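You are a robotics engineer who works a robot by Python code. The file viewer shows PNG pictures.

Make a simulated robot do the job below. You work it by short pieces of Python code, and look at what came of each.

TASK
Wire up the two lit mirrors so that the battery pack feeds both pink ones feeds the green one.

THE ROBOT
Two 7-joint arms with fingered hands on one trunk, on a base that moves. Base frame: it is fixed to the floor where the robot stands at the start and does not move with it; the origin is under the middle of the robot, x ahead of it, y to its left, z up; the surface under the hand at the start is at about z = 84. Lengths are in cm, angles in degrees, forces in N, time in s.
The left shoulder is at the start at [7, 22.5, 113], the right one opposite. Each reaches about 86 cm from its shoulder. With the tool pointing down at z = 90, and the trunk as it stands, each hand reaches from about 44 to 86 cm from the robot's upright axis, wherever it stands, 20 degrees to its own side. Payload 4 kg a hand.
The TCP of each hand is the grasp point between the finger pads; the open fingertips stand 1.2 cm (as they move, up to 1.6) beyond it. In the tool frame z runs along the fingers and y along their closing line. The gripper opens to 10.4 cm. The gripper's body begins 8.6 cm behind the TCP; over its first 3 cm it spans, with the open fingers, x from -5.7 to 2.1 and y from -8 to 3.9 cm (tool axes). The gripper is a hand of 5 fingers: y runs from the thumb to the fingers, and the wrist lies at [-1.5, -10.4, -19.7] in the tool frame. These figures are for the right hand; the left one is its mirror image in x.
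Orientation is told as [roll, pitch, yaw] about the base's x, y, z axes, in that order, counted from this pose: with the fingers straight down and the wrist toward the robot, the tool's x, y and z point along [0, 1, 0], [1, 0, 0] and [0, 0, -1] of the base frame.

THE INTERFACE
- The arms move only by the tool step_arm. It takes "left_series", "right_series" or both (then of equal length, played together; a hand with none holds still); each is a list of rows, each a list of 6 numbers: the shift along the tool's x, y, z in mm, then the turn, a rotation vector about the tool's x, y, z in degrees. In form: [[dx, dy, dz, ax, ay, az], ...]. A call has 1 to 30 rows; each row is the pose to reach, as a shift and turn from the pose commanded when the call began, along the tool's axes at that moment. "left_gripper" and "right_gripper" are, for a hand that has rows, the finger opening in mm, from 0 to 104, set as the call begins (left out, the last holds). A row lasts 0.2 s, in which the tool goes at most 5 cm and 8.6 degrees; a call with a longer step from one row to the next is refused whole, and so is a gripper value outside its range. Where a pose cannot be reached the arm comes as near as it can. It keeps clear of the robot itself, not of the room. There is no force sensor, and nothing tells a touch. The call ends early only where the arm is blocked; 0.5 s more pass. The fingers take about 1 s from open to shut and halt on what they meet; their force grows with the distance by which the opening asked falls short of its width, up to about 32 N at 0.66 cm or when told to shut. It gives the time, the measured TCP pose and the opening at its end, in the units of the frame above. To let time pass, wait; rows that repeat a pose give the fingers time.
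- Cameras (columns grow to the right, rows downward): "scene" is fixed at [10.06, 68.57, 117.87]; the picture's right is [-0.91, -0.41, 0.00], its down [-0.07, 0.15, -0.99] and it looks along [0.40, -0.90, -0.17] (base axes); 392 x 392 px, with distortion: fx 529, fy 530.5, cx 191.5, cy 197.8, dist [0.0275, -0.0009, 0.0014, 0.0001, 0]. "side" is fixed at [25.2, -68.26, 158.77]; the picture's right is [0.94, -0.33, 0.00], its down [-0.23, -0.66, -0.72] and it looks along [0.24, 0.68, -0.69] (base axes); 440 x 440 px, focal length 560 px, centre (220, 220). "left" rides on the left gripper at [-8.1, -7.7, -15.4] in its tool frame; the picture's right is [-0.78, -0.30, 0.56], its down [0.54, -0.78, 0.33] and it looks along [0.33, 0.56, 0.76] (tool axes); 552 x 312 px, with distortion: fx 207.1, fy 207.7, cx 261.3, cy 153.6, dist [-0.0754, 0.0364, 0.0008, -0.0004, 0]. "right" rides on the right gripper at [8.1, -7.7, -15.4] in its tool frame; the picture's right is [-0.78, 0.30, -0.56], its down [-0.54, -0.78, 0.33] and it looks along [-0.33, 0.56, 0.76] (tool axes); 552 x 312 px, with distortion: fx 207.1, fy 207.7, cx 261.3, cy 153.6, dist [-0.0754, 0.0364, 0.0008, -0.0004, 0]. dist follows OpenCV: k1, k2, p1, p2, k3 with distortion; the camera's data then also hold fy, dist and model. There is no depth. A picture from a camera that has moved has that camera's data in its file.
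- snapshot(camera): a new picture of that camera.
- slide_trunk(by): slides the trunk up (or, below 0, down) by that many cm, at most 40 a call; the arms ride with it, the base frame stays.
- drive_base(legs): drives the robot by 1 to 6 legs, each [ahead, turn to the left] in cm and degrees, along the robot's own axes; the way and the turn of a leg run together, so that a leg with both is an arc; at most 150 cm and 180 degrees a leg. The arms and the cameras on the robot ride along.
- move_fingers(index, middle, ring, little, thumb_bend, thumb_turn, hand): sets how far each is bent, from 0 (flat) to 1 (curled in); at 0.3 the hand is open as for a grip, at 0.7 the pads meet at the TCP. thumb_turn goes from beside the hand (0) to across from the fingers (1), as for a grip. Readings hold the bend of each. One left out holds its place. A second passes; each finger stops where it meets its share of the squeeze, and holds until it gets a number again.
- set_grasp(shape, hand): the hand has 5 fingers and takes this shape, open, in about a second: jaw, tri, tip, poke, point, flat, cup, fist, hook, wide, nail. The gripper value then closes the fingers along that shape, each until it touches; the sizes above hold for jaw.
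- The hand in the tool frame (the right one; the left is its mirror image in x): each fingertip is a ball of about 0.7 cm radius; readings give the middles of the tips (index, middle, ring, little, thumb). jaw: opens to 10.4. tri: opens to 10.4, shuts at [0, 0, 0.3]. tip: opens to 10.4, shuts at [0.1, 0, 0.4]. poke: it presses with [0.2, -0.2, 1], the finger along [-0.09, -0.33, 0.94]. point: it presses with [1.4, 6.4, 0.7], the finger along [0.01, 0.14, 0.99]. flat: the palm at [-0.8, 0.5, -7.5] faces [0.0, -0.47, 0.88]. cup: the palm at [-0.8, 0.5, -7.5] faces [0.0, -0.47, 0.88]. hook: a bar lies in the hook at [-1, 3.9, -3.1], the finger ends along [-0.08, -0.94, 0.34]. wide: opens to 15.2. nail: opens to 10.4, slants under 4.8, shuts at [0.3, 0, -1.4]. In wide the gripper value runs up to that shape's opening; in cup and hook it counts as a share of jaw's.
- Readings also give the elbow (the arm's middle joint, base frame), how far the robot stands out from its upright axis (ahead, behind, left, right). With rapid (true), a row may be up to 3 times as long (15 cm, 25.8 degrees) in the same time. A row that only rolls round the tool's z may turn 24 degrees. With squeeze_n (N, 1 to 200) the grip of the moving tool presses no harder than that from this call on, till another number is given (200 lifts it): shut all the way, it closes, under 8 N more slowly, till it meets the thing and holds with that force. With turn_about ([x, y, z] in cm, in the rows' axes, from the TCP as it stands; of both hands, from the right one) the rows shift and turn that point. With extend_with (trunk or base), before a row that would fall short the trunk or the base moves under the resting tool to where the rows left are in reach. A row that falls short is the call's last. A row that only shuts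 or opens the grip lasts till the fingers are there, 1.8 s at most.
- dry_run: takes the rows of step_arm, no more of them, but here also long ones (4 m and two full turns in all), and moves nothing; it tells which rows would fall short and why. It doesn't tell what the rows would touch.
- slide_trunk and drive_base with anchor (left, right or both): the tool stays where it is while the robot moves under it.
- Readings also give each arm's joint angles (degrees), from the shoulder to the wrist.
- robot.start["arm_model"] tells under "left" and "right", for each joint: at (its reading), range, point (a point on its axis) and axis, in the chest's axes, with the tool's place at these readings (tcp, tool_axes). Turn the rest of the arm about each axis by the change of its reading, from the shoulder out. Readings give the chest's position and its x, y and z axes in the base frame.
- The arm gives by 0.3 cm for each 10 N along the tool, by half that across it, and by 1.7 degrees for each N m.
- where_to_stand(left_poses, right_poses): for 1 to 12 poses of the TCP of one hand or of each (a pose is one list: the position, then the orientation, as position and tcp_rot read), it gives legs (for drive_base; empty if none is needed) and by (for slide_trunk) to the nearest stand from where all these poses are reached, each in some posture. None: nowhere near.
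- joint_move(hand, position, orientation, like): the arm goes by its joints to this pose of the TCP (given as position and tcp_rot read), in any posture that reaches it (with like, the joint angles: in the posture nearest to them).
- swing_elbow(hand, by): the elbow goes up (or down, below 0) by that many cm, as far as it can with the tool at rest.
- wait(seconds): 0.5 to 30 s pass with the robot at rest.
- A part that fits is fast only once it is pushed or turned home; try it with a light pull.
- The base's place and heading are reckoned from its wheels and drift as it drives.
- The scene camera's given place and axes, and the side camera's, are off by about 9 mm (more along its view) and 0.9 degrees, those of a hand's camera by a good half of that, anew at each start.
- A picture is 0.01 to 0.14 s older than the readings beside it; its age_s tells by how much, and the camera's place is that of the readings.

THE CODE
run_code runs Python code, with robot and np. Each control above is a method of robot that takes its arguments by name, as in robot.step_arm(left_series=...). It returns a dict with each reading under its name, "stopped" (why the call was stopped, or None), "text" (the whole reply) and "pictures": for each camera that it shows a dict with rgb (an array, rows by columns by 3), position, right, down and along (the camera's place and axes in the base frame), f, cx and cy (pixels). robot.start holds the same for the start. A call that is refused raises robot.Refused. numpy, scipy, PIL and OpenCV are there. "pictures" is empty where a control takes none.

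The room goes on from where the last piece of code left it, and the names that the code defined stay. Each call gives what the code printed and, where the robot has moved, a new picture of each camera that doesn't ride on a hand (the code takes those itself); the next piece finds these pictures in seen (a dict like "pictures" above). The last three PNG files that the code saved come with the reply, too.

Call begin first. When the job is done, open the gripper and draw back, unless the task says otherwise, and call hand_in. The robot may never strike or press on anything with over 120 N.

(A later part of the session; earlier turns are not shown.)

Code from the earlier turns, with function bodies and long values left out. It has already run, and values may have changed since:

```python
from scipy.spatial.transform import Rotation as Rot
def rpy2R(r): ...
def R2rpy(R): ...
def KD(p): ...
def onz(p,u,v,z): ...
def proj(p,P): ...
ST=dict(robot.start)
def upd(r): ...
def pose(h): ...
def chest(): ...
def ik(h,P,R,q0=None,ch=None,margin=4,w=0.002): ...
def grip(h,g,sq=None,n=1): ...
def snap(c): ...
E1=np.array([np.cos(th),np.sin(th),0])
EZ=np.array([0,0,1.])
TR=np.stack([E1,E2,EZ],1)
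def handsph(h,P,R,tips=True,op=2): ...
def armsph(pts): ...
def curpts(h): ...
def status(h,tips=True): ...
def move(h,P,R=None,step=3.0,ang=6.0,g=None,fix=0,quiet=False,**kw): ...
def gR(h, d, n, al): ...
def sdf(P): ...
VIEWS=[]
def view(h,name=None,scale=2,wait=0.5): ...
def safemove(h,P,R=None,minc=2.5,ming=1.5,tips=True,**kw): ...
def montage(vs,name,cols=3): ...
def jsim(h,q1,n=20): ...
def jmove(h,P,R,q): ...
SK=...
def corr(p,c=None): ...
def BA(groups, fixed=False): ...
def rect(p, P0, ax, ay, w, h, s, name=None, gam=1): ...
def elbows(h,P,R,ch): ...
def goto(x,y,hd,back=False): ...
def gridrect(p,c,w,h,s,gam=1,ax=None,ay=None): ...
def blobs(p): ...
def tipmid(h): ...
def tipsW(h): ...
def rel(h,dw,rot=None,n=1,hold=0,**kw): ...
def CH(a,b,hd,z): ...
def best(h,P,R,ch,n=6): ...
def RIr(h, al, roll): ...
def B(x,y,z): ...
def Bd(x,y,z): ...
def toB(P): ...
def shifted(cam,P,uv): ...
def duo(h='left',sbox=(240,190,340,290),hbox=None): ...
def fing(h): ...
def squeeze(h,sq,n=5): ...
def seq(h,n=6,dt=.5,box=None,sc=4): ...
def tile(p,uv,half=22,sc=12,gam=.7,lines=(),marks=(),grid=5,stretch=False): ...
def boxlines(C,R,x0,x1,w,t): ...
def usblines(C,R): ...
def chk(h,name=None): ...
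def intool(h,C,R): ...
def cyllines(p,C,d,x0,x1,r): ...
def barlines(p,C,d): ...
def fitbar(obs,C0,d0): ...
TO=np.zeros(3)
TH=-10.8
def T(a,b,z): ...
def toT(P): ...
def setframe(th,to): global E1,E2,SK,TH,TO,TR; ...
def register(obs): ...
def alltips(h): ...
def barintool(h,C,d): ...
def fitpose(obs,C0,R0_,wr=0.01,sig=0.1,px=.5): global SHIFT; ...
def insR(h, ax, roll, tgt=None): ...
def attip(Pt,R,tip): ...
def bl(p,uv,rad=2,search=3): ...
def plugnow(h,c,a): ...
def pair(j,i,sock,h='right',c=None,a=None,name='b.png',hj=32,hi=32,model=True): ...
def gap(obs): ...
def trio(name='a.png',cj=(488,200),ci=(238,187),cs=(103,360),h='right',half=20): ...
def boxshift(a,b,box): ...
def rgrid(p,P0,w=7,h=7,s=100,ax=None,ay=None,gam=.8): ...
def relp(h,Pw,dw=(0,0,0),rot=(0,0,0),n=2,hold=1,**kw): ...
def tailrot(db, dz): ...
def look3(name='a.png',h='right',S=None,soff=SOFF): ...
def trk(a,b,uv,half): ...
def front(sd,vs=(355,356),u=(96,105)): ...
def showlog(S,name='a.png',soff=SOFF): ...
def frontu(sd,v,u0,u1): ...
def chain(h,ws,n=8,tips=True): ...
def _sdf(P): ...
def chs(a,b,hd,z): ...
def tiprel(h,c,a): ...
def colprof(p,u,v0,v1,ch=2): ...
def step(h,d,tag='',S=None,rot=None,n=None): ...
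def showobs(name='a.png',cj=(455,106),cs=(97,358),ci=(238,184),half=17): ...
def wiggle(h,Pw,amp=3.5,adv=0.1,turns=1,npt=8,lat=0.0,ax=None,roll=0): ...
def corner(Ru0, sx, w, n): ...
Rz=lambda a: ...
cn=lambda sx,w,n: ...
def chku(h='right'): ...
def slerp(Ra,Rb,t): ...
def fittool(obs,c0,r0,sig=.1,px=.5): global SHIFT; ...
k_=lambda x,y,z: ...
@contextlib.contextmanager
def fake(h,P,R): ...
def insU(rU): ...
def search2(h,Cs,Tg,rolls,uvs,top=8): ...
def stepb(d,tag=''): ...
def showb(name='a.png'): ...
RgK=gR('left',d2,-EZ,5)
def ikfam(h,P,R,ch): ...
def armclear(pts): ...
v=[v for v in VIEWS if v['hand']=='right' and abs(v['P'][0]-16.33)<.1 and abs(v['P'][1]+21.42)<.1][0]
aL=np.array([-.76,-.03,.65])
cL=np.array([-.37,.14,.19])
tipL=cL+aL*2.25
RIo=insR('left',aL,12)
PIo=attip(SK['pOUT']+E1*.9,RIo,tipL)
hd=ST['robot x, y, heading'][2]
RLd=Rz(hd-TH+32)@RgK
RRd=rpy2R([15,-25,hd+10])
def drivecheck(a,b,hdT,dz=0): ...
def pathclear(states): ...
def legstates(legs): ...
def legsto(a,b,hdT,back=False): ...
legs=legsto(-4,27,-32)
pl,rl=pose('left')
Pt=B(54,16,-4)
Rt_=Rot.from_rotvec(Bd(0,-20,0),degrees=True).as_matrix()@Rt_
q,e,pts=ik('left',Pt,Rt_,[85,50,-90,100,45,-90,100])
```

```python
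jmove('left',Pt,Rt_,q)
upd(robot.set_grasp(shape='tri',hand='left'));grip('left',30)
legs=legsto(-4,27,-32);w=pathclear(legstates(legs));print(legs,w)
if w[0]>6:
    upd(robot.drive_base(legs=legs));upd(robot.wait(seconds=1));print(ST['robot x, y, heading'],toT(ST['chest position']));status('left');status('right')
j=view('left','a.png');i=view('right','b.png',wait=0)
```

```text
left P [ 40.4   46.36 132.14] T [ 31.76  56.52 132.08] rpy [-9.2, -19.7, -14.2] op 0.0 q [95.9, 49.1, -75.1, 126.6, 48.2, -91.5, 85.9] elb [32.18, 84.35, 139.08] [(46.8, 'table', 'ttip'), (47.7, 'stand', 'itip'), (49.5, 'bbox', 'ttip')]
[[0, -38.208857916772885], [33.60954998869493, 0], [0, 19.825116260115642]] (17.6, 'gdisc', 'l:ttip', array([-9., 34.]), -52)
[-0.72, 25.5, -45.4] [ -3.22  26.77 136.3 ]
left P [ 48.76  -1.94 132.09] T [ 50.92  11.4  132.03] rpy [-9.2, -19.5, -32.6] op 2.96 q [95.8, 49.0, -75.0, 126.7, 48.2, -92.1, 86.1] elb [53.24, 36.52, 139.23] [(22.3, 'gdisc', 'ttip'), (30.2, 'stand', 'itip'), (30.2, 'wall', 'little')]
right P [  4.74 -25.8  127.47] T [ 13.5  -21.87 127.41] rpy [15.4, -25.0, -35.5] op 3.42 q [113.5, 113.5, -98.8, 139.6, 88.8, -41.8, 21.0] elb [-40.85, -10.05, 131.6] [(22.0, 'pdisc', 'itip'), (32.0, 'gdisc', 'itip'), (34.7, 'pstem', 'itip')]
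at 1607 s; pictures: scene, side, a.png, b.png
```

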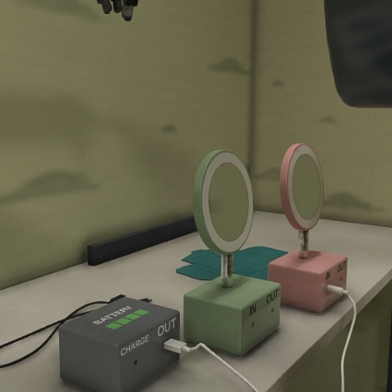

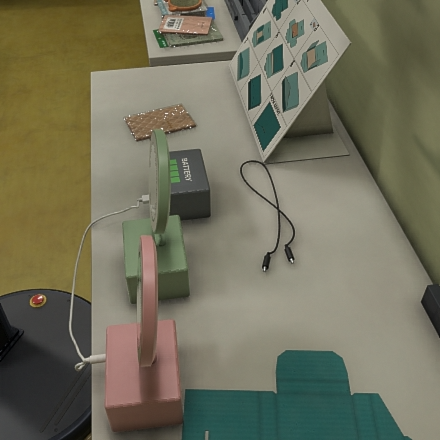

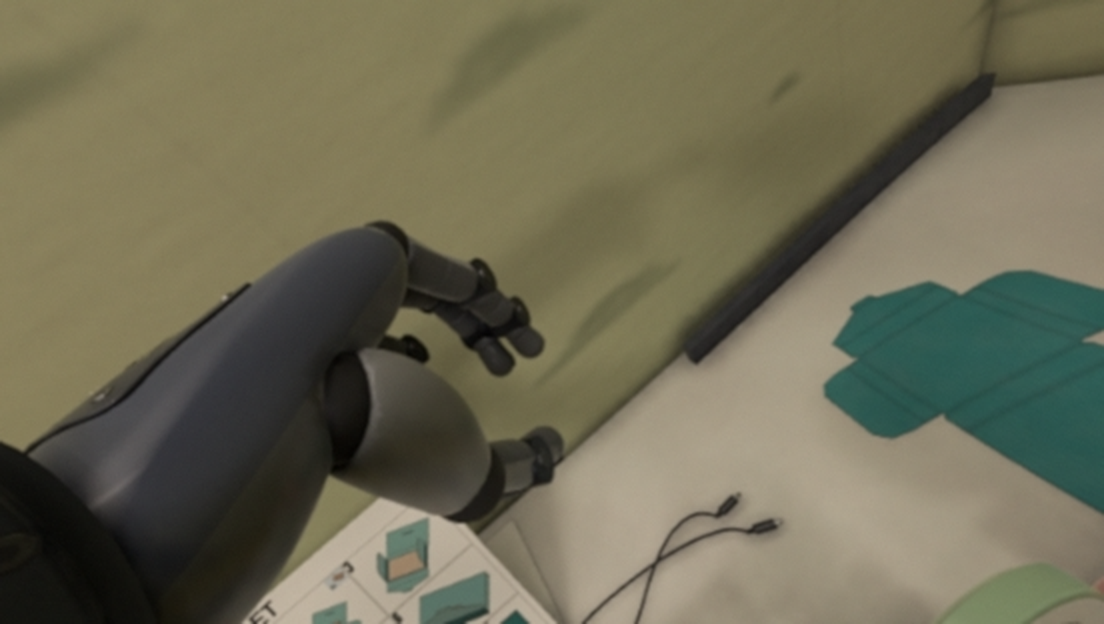

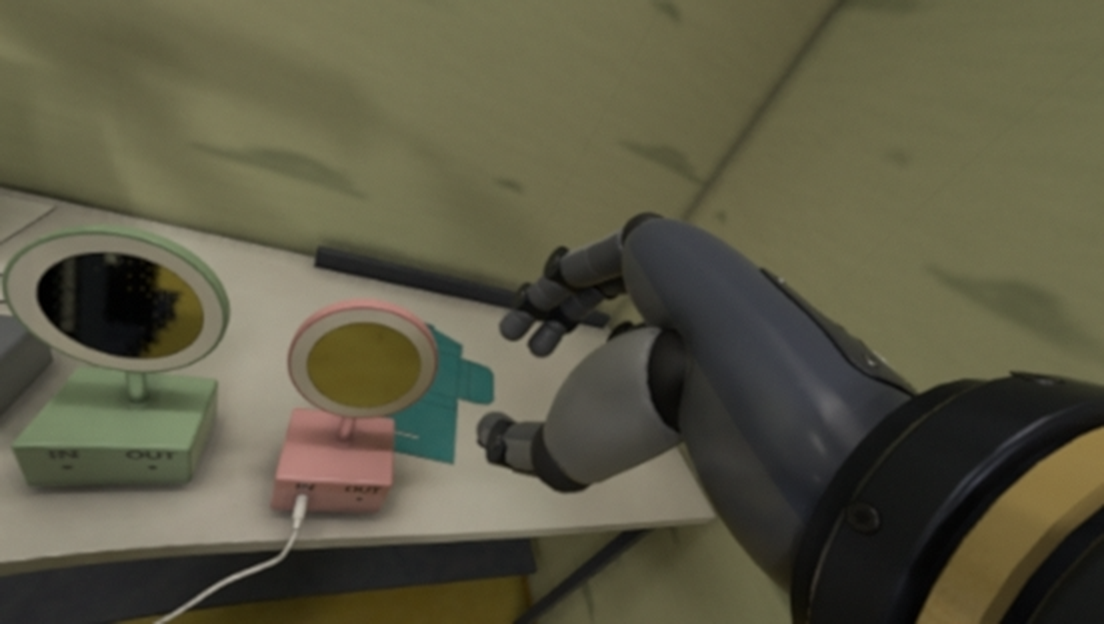

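```python
register([(i,'gIN',(33.5,233.3)),(i,'gOUT',(76.3,233.3)),(i,'pOUT',(180,249.7))])
jc=corr(j);zt=84.62+TO[2]
f2,r2_=onz(jc,367.5,248.5,zt),onz(jc,360.5,256,zt);print(toT(f2),toT(r2_))
K2=(f2+r2_)/2;d2=(f2-r2_)/np.linalg.norm(f2-r2_);print(d2@TR,toT(ST['chest position']))
RgK=gR('left',d2,-EZ,5);GK=K2-d2*.6+EZ*.5
upd(robot.slide_trunk(by=-6))
chain('left',[(GK+EZ*30,RgK),(GK+EZ*14,RgK),(GK+EZ*5,RgK),(GK,RgK)],tips=False)
```

```text
reg [-13.75  -3.26  -0.99   0.02] res 0.28
[60.31  1.45 84.62] [60.12  4.13 84.62]
[ 0.07 -1.    0.  ] [ -3.53  26.28 136.34]
  left [ 60.   3. 115.] [ -5.   0. -10.] 31 err 0.0 (17.4, 'gdisc', 'thumb') og 36.8 [ 89.  26. -81.  83.  51. -94.  90.] [ 47.  36. 130.]
  left [60.  3. 99.] [ -5.   0. -10.] 0 err 0.0 (8.1, 'gdisc', 'wrist') og 38.0 [ 75.  25. -88.  80.  40. -81.  98.] [ 46.  36. 123.]
  left [60.  3. 90.] [ -5.   0. -10.] 0 err 0.0 (6.0, 'gdisc', 'fore') og 38.3 [ 68.  22. -91.  71.  34. -72. 101.] [ 44.  35. 118.]
  left [60.  3. 85.] [ -5.   0. -10.] 0 err 0.0 (2.8, 'table', 'ring') og 39.9 [ 64.  18. -93.  63.  32. -67. 102.] [ 43.  34. 116.]
at 1608 s; pictures: scene, side
```

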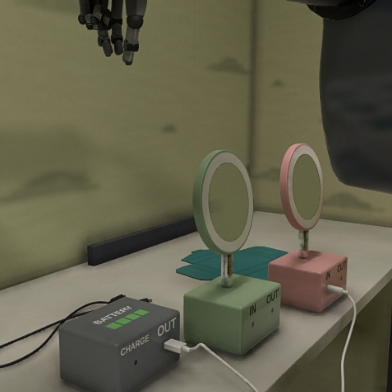

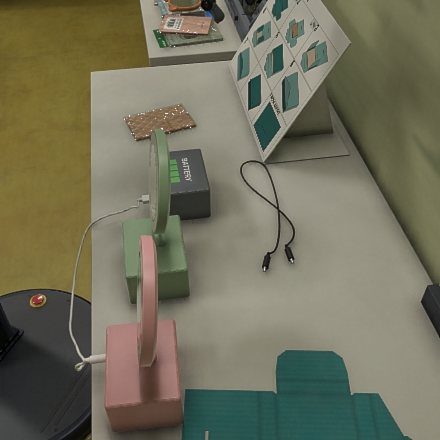

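```python
safemove('left',GK+EZ*28,RgK);status('left')
safemove('left',GK+EZ*16,RgK,step=2);status('left')
safemove('left',GK+EZ*9+d2*3,RgK,step=1.5);status('left');w1=view('left')
if armclear(curpts('left'))[0]>4:
    safemove('left',GK+EZ*4-d2*1,RgK,step=1);status('left');w2=view('left','b.png');print(armclear(curpts('left')))
    montage([tile(v,proj(corr(v),K2)[0],half=40,sc=8,gam=.7) for v in (w1,w2)],'a.png',2)
```

```text
moved left err 0.09 0.2
left P [ 55.94 -12.06 113.18] T [ 60.14   3.32 113.16] rpy [-5.1, 0.0, -9.8] op 2.96 q [86.2, 26.2, -80.7, 84.0, 48.5, -93.4, 91.1] elb [50.92, 23.49, 128.7] [(17.2, 'gdisc', 'flange'), (20.6, 'stand', 'little'), (20.6, 'wall', 'index')]
moved left err 0.32 0.2
left P [ 56.22 -11.83 100.99] T [ 60.36   3.61 100.97] rpy [-5.1, -0.1, -9.8] op 2.96 q [76.2, 25.9, -86.3, 81.0, 40.6, -83.0, 96.5] elb [50.42, 23.56, 123.15] [(9.2, 'gdisc', 'wrist'), (15.9, 'table', 'ttip'), (17.1, 'bbox', 'ttip')]
moved left err 0.08 0.5
left P [ 55.45 -15.01  94.08] T [60.36  0.34 94.06] rpy [-4.9, 0.0, -9.1] op 2.96 q [71.0, 17.6, -88.8, 67.9, 36.6, -76.0, 98.1] elb [47.46, 20.27, 120.28] [(6.5, 'gdisc', 'fore'), (9.0, 'table', 'itip'), (15.2, 'gstem', 'flange')]
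moved left err 0.12 0.1
left P [ 56.13 -11.01  89.25] T [60.07  4.39 89.23] rpy [-5.0, -0.1, -9.7] op 2.96 q [66.8, 23.0, -91.5, 72.4, 33.2, -72.0, 101.6] elb [48.35, 23.33, 117.99] [(4.1, 'table', 'ttip'), (6.0, 'gdisc', 'fore'), (10.4, 'bbox', 'palm')]
(6.0, 'gdisc', 'fore')
at 1616 s; pictures: scene, side, b.png, a.png
```

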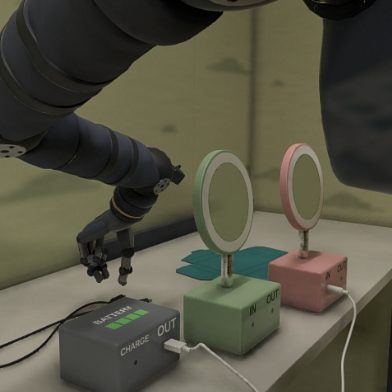

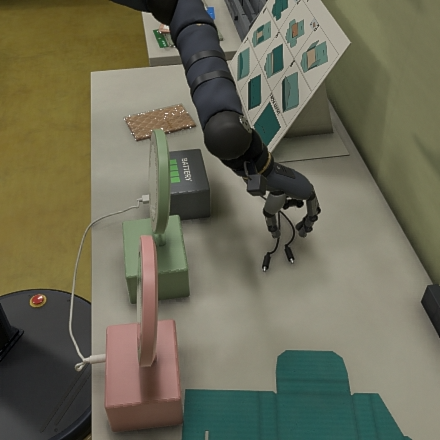

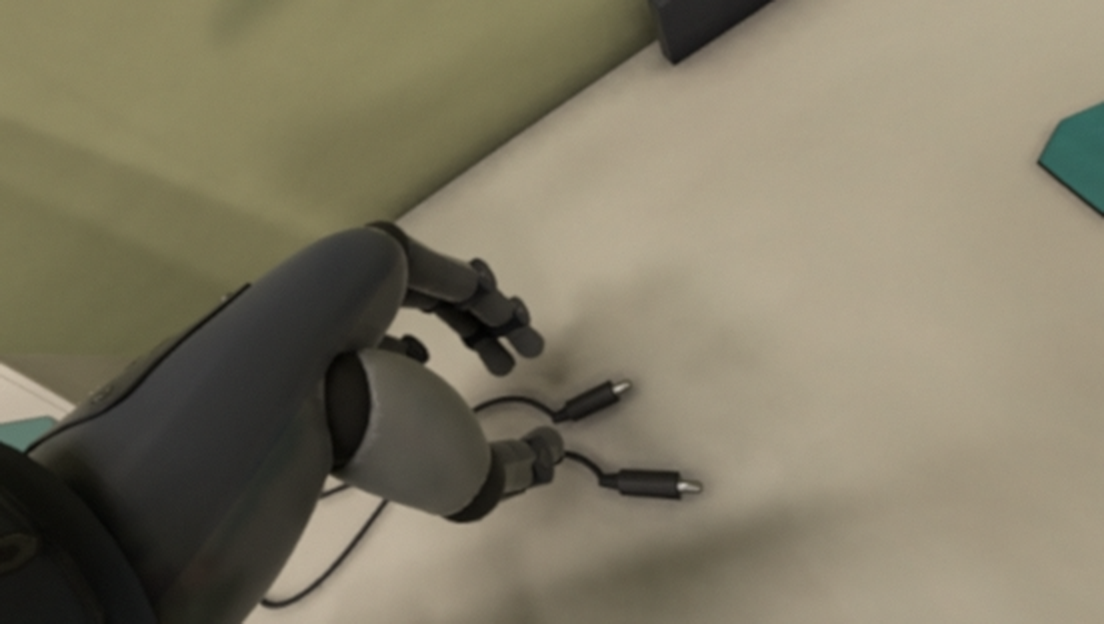

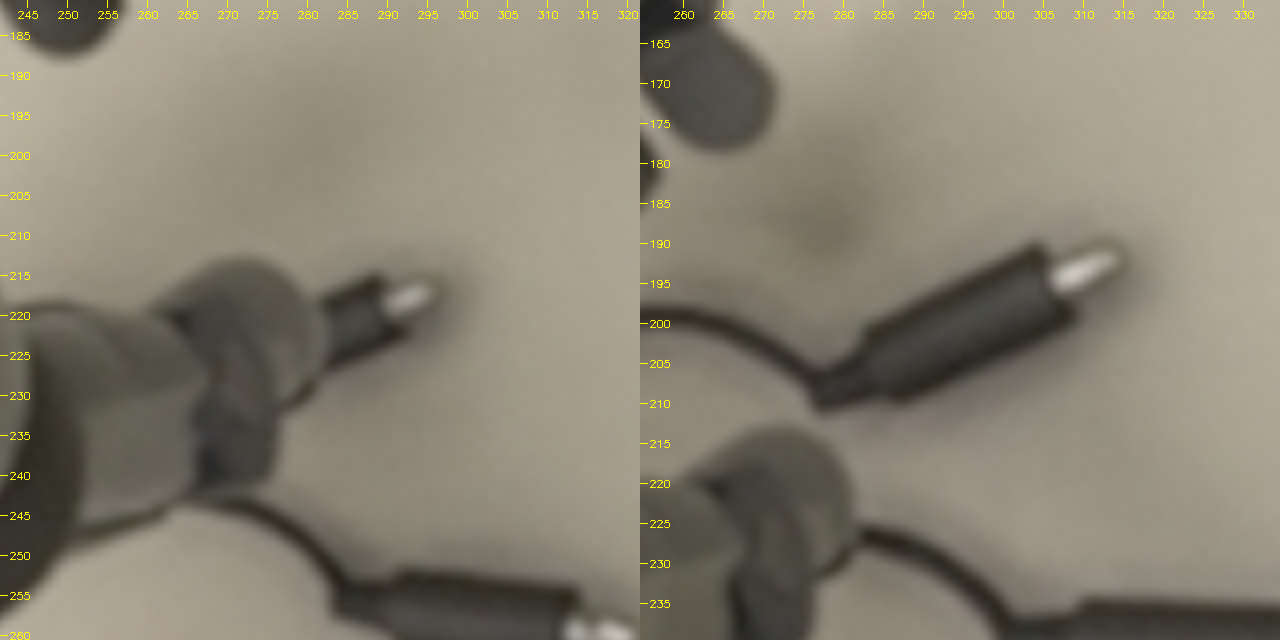

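```python
Cb,db=fitbar([(w2,2.25,(315.7,191)),(w2,1.3,(307,194.6)),(w2,-1.3,(285.5,205)),(w1,2.25,(297,216.3)),(w1,1.3,(290.8,218.7))],K2,d2);print(toT(Cb),db@TR)
a_=onz(corr(w2),307,194.6,zt);b_=onz(corr(w2),285.5,205,zt);print(toT(a_),toT(b_),np.linalg.norm(a_-b_))
Cb=(a_+b_)/2;db=(a_-b_)/np.linalg.norm(a_-b_)
for uv in [(301,238),(293,229),(283,226.5)]: print('other cord',toT(onz(corr(w2),*uv,84.25)))
RgK=gR('left',db,-EZ,5);GK=Cb-db*.65;GK[2]=85.15+TO[2]
grip('left',22)
move('left',GK+EZ*2.5,RgK,step=1);move('left',GK+EZ*.6,RgK,step=.8,fix=1);status('left')
w3=view('left');fing('left');barintool('left',Cb,db)
montage([tile(w3,(272,196),half=40,sc=10,gam=.7,lines=barlines(w3,Cb,db))],'a.png',1)
```

```text
res 0.27 0.14 shifts [ 0.02  0.01  0.01 -0.02 -0.01 -0.01]
[59.93  2.48 85.37] [-0.05 -0.97  0.23]
[60.26  1.45 84.62] [60.15  3.92 84.62] 2.4680695307128615
other cord [56.73  3.54 84.23]
other cord [57.76  4.04 84.23]
other cord [58.33  4.98 84.23]
moved left err 0.13 0.2
moved left err 0.15 0.2
left P [ 55.99 -11.91  85.79] T [60.15  3.48 85.77] rpy [-5.0, 0.0, -11.3] op 2.14 q [63.7, 19.7, -91.8, 65.6, 31.1, -66.9, 100.5] elb [47.06, 22.22, 116.17] [(0.7, 'table', 'itip'), (5.5, 'gdisc', 'fore'), (9.1, 'bbox', 'palm')]
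op 2.14 [-0.74, 1.83, 0.41] [0.9, 1.75, 0.44] [0.04, -1.86, 0.35] [0.61, 0.62, 0.95, 0.96, 0.61, 1.0]
centre [-0.69  0.02  1.22] axis [-1.    0.    0.09] alpha 5.0 yaw 0.2
at 1620 s; pictures: scene, side, a.png
```

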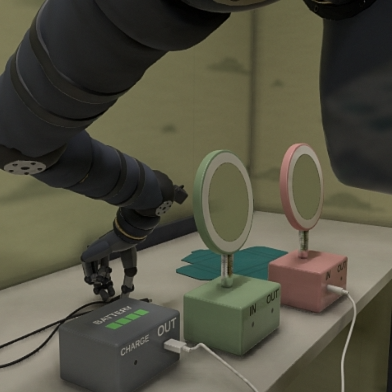

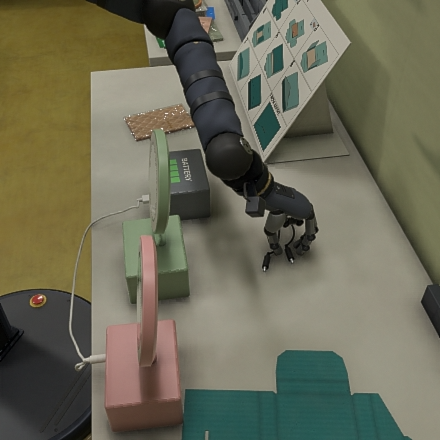

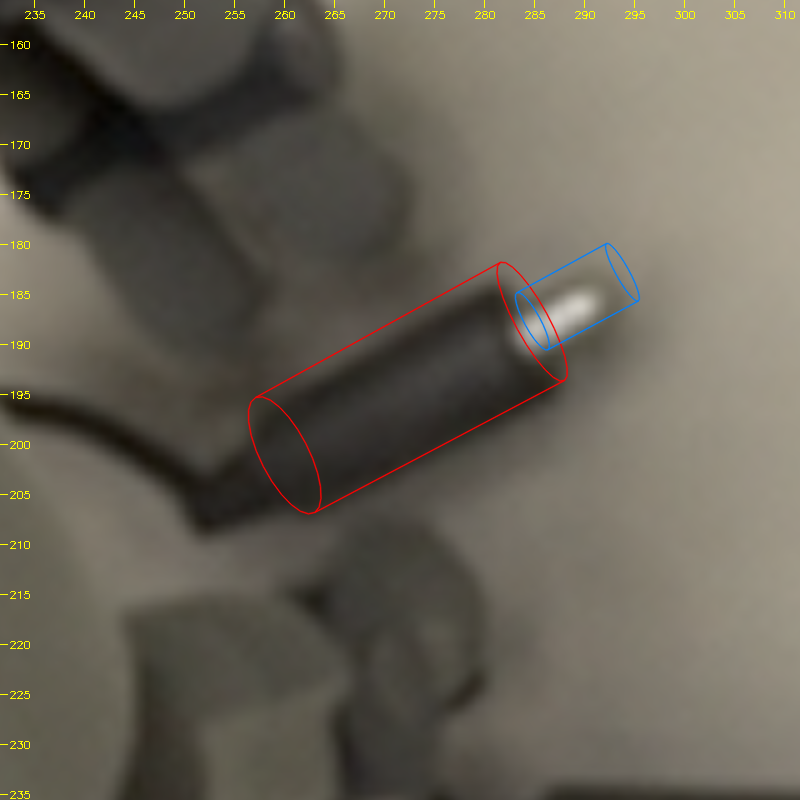

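```python
import inspect
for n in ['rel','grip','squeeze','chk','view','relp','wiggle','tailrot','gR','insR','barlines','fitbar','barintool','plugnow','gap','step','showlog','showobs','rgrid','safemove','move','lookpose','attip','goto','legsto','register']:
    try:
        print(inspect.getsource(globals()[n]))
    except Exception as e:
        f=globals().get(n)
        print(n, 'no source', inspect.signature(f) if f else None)
status()
```

```text
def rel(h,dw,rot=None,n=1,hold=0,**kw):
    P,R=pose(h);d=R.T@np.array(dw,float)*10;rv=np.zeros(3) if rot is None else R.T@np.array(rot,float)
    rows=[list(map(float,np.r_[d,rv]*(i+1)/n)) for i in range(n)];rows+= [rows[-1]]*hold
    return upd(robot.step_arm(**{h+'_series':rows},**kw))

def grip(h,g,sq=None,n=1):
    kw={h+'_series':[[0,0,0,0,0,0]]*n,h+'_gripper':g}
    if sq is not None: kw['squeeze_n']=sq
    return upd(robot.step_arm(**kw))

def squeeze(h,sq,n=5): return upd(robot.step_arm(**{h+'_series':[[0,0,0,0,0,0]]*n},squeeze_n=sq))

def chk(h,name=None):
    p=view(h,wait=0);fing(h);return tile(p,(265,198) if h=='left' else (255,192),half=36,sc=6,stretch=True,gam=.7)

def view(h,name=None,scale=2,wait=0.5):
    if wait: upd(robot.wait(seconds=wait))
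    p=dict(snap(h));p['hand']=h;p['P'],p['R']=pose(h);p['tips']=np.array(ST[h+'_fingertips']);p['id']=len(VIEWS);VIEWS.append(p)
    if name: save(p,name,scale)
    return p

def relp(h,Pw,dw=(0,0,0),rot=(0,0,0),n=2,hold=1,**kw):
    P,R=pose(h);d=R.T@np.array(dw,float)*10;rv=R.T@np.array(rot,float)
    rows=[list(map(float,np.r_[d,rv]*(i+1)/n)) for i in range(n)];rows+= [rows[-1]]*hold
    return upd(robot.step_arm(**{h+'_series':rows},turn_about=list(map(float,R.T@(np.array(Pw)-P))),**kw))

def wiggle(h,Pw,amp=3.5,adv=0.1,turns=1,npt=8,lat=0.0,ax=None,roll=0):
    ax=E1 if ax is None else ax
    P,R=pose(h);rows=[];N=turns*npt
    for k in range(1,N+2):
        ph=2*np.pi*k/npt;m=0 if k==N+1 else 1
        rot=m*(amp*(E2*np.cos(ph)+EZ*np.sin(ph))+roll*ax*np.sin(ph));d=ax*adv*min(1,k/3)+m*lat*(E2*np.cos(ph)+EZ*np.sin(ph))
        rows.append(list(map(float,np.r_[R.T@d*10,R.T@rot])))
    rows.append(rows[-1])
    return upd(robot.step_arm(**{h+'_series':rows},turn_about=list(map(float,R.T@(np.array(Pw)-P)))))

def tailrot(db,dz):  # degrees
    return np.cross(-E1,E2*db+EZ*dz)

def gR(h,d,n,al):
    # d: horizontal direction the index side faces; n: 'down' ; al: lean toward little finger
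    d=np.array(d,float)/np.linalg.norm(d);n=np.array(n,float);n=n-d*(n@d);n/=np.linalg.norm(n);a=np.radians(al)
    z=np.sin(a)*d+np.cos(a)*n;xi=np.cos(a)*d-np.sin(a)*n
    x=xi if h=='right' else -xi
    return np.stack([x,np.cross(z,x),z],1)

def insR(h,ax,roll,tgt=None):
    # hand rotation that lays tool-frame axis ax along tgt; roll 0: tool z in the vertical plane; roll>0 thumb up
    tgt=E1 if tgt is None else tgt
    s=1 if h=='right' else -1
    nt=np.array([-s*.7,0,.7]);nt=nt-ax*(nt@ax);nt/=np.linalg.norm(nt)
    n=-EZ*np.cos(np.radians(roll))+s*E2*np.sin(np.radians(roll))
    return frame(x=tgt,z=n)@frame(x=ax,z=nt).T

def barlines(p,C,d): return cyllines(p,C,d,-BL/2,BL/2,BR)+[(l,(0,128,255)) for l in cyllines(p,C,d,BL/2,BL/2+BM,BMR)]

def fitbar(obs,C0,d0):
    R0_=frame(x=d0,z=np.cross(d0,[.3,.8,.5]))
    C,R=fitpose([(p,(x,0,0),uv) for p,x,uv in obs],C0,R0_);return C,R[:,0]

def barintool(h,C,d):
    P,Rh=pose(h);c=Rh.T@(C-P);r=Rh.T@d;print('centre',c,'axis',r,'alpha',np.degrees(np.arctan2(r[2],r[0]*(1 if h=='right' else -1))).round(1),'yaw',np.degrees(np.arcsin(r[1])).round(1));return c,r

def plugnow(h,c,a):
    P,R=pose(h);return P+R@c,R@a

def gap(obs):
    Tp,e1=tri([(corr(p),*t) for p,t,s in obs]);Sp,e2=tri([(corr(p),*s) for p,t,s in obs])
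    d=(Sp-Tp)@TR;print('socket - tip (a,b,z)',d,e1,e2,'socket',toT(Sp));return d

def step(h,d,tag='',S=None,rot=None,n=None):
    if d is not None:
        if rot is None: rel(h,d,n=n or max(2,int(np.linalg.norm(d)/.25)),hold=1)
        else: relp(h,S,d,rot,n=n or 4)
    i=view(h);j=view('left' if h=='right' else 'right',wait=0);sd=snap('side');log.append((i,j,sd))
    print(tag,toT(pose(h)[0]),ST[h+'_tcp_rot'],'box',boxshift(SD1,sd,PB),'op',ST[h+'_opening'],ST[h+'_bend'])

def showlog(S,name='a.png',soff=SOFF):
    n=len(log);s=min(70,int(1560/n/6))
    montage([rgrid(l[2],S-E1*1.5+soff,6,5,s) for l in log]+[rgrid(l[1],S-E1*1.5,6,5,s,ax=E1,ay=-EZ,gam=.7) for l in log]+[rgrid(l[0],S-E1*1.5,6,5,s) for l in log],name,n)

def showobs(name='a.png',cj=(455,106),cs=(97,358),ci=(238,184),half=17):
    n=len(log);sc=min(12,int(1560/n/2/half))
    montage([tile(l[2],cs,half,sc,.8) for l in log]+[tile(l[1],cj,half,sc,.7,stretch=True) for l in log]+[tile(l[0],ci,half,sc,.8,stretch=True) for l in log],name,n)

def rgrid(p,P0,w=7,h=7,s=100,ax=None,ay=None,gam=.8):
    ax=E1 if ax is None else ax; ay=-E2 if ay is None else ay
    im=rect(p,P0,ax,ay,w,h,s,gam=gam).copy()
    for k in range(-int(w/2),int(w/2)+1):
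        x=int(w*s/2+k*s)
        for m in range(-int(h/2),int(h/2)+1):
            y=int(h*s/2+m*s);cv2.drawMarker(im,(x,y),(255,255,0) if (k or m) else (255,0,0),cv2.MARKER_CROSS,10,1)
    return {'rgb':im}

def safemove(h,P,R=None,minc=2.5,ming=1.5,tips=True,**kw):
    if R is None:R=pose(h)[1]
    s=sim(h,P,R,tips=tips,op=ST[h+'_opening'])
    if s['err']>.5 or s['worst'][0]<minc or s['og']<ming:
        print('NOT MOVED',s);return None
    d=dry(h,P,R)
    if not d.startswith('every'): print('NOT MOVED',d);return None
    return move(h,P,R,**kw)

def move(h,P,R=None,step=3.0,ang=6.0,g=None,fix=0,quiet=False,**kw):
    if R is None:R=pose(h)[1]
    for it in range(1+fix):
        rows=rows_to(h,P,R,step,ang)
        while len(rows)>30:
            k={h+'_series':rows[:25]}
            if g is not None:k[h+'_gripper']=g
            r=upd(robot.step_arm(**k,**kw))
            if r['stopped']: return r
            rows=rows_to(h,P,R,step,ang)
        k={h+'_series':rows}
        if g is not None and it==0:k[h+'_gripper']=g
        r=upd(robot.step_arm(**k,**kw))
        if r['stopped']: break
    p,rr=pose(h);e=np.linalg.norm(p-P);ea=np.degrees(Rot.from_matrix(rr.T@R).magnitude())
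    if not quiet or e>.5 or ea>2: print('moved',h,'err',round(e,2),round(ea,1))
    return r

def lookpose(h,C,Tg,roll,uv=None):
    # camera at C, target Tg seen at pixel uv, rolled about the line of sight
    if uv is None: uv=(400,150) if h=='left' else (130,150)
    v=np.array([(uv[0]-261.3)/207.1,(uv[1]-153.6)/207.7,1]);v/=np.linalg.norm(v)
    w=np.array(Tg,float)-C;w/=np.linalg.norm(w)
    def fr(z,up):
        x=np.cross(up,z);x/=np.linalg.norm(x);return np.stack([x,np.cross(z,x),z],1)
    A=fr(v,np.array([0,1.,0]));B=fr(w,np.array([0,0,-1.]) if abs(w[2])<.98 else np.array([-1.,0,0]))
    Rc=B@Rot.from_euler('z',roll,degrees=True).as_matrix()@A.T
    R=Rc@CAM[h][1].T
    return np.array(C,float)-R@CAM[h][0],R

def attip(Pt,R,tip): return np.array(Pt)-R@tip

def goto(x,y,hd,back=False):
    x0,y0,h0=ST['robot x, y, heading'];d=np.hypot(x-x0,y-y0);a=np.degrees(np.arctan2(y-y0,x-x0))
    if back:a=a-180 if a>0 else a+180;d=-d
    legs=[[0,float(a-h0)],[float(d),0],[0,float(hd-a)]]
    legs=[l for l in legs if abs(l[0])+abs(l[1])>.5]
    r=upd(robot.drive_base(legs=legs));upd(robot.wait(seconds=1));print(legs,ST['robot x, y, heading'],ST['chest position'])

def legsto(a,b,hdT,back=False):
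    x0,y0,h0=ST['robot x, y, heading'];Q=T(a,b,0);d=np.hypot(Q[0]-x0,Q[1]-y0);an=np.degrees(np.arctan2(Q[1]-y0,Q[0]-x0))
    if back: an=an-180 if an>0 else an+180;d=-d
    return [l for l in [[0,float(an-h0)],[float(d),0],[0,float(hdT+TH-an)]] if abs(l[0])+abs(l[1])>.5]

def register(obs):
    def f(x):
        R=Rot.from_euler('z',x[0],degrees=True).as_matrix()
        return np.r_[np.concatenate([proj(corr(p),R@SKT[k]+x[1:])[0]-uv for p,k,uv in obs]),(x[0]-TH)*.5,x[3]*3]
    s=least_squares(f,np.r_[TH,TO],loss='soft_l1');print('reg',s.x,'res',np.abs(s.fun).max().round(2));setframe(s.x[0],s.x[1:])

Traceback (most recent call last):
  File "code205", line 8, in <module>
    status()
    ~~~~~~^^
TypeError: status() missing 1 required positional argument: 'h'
at 1620 s; pictures: none, as the robot has not moved
```

```python
print(db,Cb,toT(Cb));P,R=pose('left');print(toT(P),R)
rel('left',-db*.12-R[:,1]*.07-EZ*.3,n=2,hold=1)
p1=view('left')
rel('left',-EZ*.3,n=2,hold=1)
p2=view('left');fing('left');print(toT(pose('left')[0]))
montage([tile(p1,(265,198),half=46,sc=7,stretch=True,gam=.7),tile(p2,(265,198),half=46,sc=7,stretch=True,gam=.7)],'a.png',2)
```

```text
[-0.19 -0.98  0.  ] [ 55.86 -12.69  84.64] [60.21  2.69 84.62]
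[60.15  3.48 85.77] [[ 0.2   0.98 -0.02]
 [ 0.98 -0.2  -0.09]
 [-0.09  0.   -1.  ]]
op 2.24 [-0.74, 1.83, 0.41] [0.9, 1.75, 0.44] [0.04, -1.86, 0.35] [0.61, 0.62, 0.95, 0.96, 0.61, 1.0]
[60.    3.5  85.21]
at 1623 s; pictures: scene, side, a.png
```

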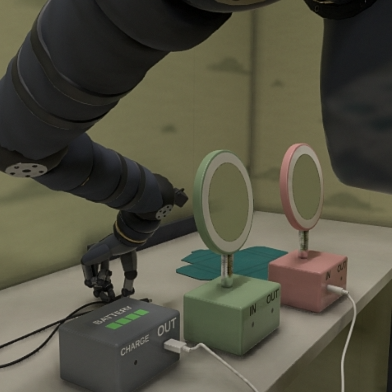

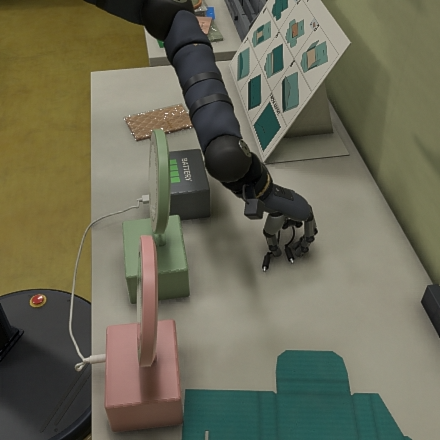

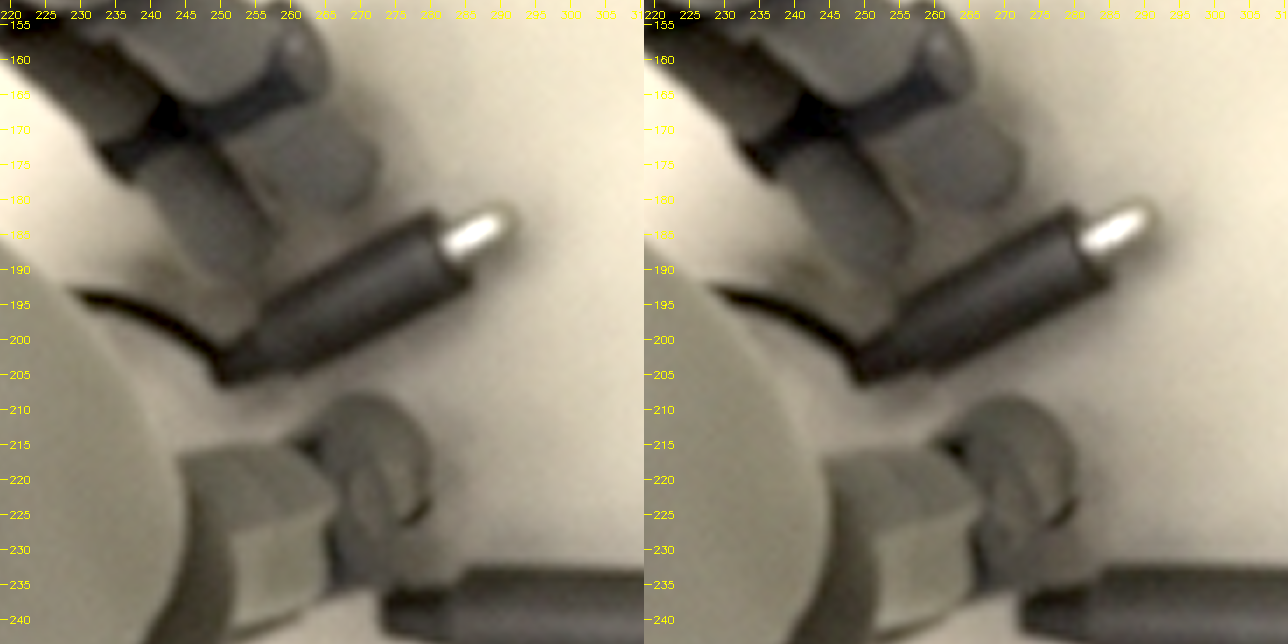

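```python
for p in (p1,p2):
    f=onz(corr(p),282.5,187.3,84.64) if False else None
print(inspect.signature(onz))
Pf=onz(corr(p2),283,187,84.64);Pr=onz(corr(p2),258,199.8,84.64)
P,R=pose('left');print(R.T@(Pf-P),R.T@(Pr-P),np.linalg.norm(Pf-Pr))
print(toT(np.array(ST['left_fingertips'])[0]),toT(np.array(ST['left_fingertips'])[1]),toT(np.array(ST['left_fingertips'])[4]))
```

```text
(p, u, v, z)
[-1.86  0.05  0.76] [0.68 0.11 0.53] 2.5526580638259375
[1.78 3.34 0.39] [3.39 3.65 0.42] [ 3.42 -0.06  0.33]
at 1623 s; pictures: none, as the robot has not moved
```

```python
rel('left',-EZ*.06,n=1,hold=1)
grip('left',16,8,n=2);t0=chk('left')
grip('left',0,8,n=4);t1=chk('left')
upd(robot.wait(seconds=0.6));t2=chk('left')
print(toT(pose('left')[0]))
montage([t0,t1,t2],'a.png',3)
```

```text
op 1.47 [-0.9, 1.22, 0.25] [0.89, 1.26, 0.26] [-0.13, -1.06, 0.21] [0.67, 0.67, 1.0, 1.0, 0.65, 1.0]
op 1.19 [-0.82, 1.11, 0.44] [0.8, 1.21, 0.33] [-0.18, -1.01, 0.22] [0.67, 0.67, 1.0, 1.0, 0.66, 1.0]
op 1.18 [-0.82, 1.11, 0.44] [0.91, 1.18, 0.24] [-0.18, -1.01, 0.22] [0.67, 0.67, 1.0, 1.0, 0.66, 1.0]
[60.01  3.65 85.06]
at 1626 s; pictures: scene, side, a.png
```

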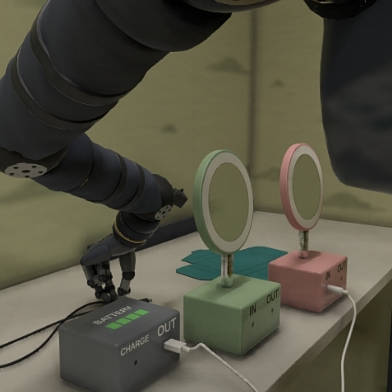

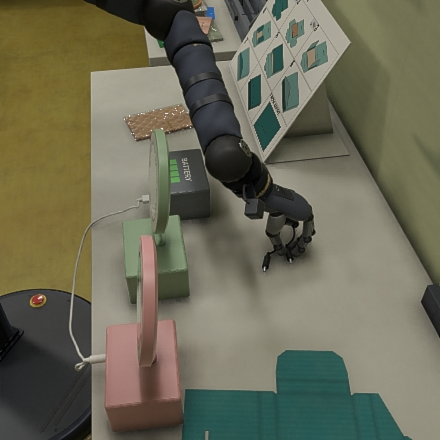

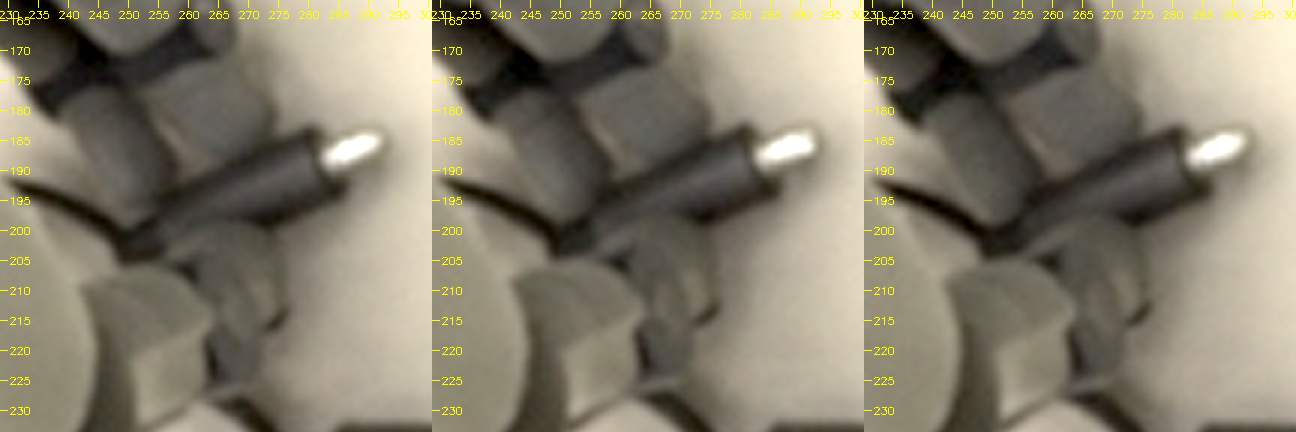

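```python
rel('left',EZ*.6,n=4,hold=1);t0=chk('left')
rel('left',EZ*1.4,n=5,hold=2);t1=chk('left')
upd(robot.wait(seconds=1.5));t2=chk('left')
print(toT(pose('left')[0]))
montage([t0,t1,t2],'a.png',3)
p=view('left','b.png',wait=0)
```

```text
op 0.82 [-0.84, 1.06, 0.47] [0.93, 1.22, 0.35] [-0.11, -0.91, 0.35] [0.67, 0.67, 1.0, 1.0, 0.67, 1.0]
op 0.72 [-0.84, 1.06, 0.47] [0.91, 1.1, 0.37] [-0.11, -0.91, 0.35] [0.67, 0.67, 1.0, 1.0, 0.67, 1.0]
op 0.72 [-0.84, 1.06, 0.47] [0.91, 1.1, 0.37] [-0.11, -0.91, 0.35] [0.67, 0.67, 1.0, 1.0, 0.67, 1.0]
[60.    3.66 86.9 ]
at 1631 s; pictures: scene, side, a.png, b.png
```

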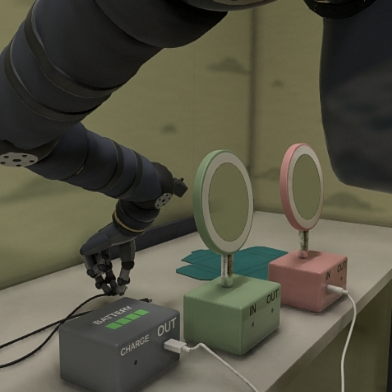

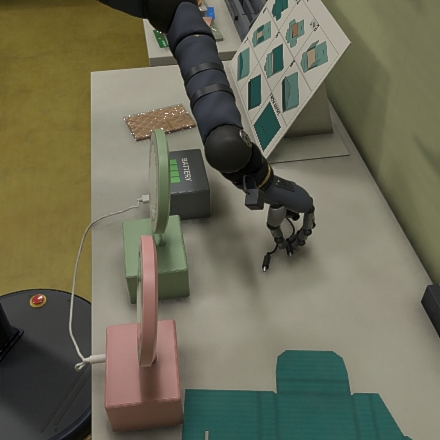

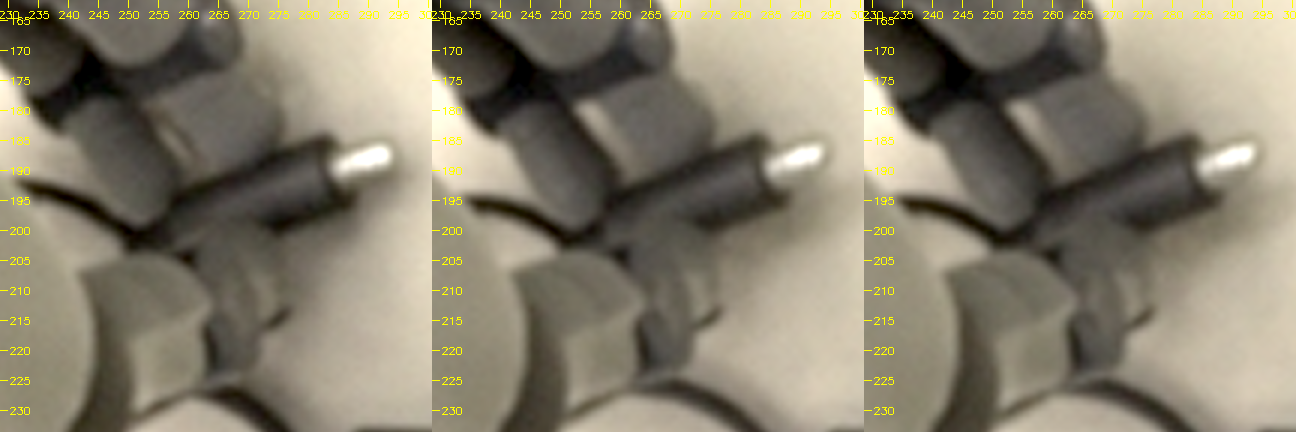

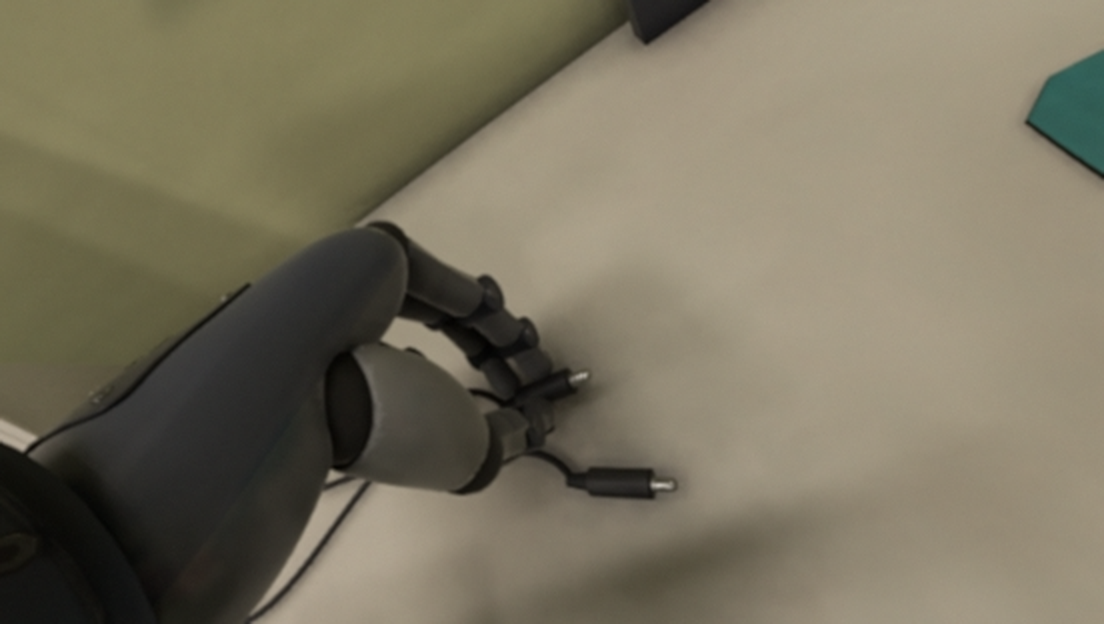

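```python
last=None
for v in VIEWS:
    t=v['tips']
    if v['hand']=='right' and abs(t[0][1])<1.6 and abs(t[1][1])<1.7:
        s=(t[0].round(1).tolist(),t[1].round(1).tolist(),t[4].round(1).tolist())
        if last is None or np.abs(np.array(s)-np.array(last)).max()>.15: print(v['id'],toT(v['P']).round(1),t[0],t[1],t[4])
        last=s
print(len(VIEWS))
print(aL,cL)
P,R=pose('left')
for c,a in [(cL,aL)]:
    C=P+R@np.array(c);d=R@np.array(a)
    print([proj(corr(p),C+d*x)[0].round(1) for x in (2.25,1.3,-1.3,-2.3)])
```

```text
27 [67.6 -2.  88.8] [-0.01  1.59  0.37] [-0.86 -0.31 -4.71] [ 0.   -1.76  0.31]
29 [67.4 -1.9 88.5] [0.13 0.8  0.42] [-0.8  -0.18 -5.91] [-0.02 -1.11  0.22]
93 [20.5  7.1 92.7] [0.92 0.96 0.42] [-0.92  1.05  0.46] [-0.04 -1.12  0.31]
96 [20.5  7.1 92.7] [1.03 1.01 0.36] [-0.83  0.8   0.39] [-0.29 -0.85  0.22]
106 [ 15.3 -15.3  96.7] [0.97 0.96 0.52] [-0.9   0.64  0.2 ] [-0.36 -0.77  0.23]
119 [ 27.3 -15.2  88. ] [0.91 1.02 0.49] [-0.98  0.56  0.16] [-0.28 -0.61  0.17]
137 [ 27.4 -15.1  87.7] [1.06 0.79 0.64] [-0.86  0.42  0.29] [-0.2  -0.58  0.31]
139 [ 27.5 -15.2  87.9] [0.95 0.94 0.45] [-0.99  0.3   0.31] [-0.25 -0.4   0.19]
141 [ 27.7 -15.   87.7] [0.48 0.86 0.47] [-1.04  0.21  0.19] [-0.16 -0.15  0.09]
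147 [ 27.8 -15.   87.5] [0.99 0.7  0.49] [-0.89  0.33  0.35] [-0.03 -0.33  0.16]
151 [ 27.5 -15.1  87.6] [0.94 0.54 0.43] [-0.89  0.33  0.35] [ 0.03 -0.28  0.19]
155 [ 27.3 -15.2  87.6] [0.98 0.34 0.41] [-0.89  0.33  0.35] [ 0.03 -0.28  0.19]
189 [16.8  6.1 98.9] [0.95 0.28 0.4 ] [-0.82  0.26  0.29] [ 0.07 -0.04  0.19]
200 [25.3  6.6  1.2] [0.81 1.51 0.41] [-0.89  1.4   0.29] [-0.04 -1.6   0.26]
201 [25.2  6.4  1.3] [0.86 1.05 0.44] [-0.77  1.08  0.37] [ 0.07 -1.06  0.33]
202 [25.3  6.5  3.1] [0.86 1.05 0.44] [-0.77  1.08  0.37] [-0.01 -0.98  0.14]
203 [25.3  6.5  3.1] [0.86 1.05 0.44] [-0.77  1.08  0.37] [-0.06 -1.03  0.33]
221 [ 26.4 -15.3  88.2] [0.97 1.01 0.38] [-1.01  1.02  0.32] [ 0.04 -1.04  0.3 ]
227 [ 27.  -15.3  88. ] [0.97 1.01 0.38] [-0.91  1.08  0.5 ] [ 0.04 -1.04  0.3 ]
243 [ 27.9 -15.4  88.2] [0.75 1.11 0.47] [-0.81  1.01  0.36] [ 0.02 -1.01  0.28]
245 [ 28.  -15.4  88.2] [0.69 1.16 0.28] [-0.92  1.01  0.4 ] [ 0.02 -1.03  0.12]
262 [ 24.  -14.7  29.3] [0.88 1.36 0.48] [-0.76  1.31  0.39] [-0.01 -1.54  0.25]
263 [ 24.  -14.7  29.3] [0.93 1.17 0.36] [-0.89  1.27  0.37] [-0.01 -1.54  0.25]
264 [ 24.  -14.7  29.3] [0.93 1.17 0.36] [-0.83  1.16  0.42] [ 0.1  -1.5   0.35]
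297 [35.6 17.4 88.9] [0.93 1.17 0.36] [-0.83  1.3   0.3 ] [ 0.02 -1.58  0.36]
299 [35.6 17.4 88.9] [0.82 1.2  0.42] [-0.8   1.25  0.43] [-0.01 -1.41  0.37]
307 [35.1 17.2 88.6] [1.03 1.24 0.45] [-1.02  0.83  0.25] [ 0.11 -1.33  0.25]
309 [35.2 17.2 88.6] [1.03 1.24 0.45] [-1.    1.03  0.28] [-0.12 -1.32  0.32]
344
[-0.76 -0.03  0.65] [-0.37  0.14  0.19]
[array([288.8, 187.5]), array([278.6, 189.7]), array([249.4, 195.8]), array([237.7, 198.3])]
at 1631 s; pictures: none, as the robot has not moved
```

```python
rel('left',EZ*4,n=8,hold=2)
p=view('left');fing('left');sd=snap('side');sc=snap('scene')
P,R=pose('left')
t=tile(p,(270,195),half=30,sc=14,stretch=True,gam=.7)
t2=tile(sd,tuple(int(v) for v in proj(sd,P)[0]),half=30,sc=14,stretch=True,gam=.7)
montage([t,t2],'a.png',2)
```

```text
op 0.73 [-0.84, 1.06, 0.47] [0.91, 1.1, 0.37] [-0.11, -0.91, 0.35] [0.67, 0.68, 1.0, 1.0, 0.67, 1.0]
at 1633 s; pictures: scene, side, a.png
```

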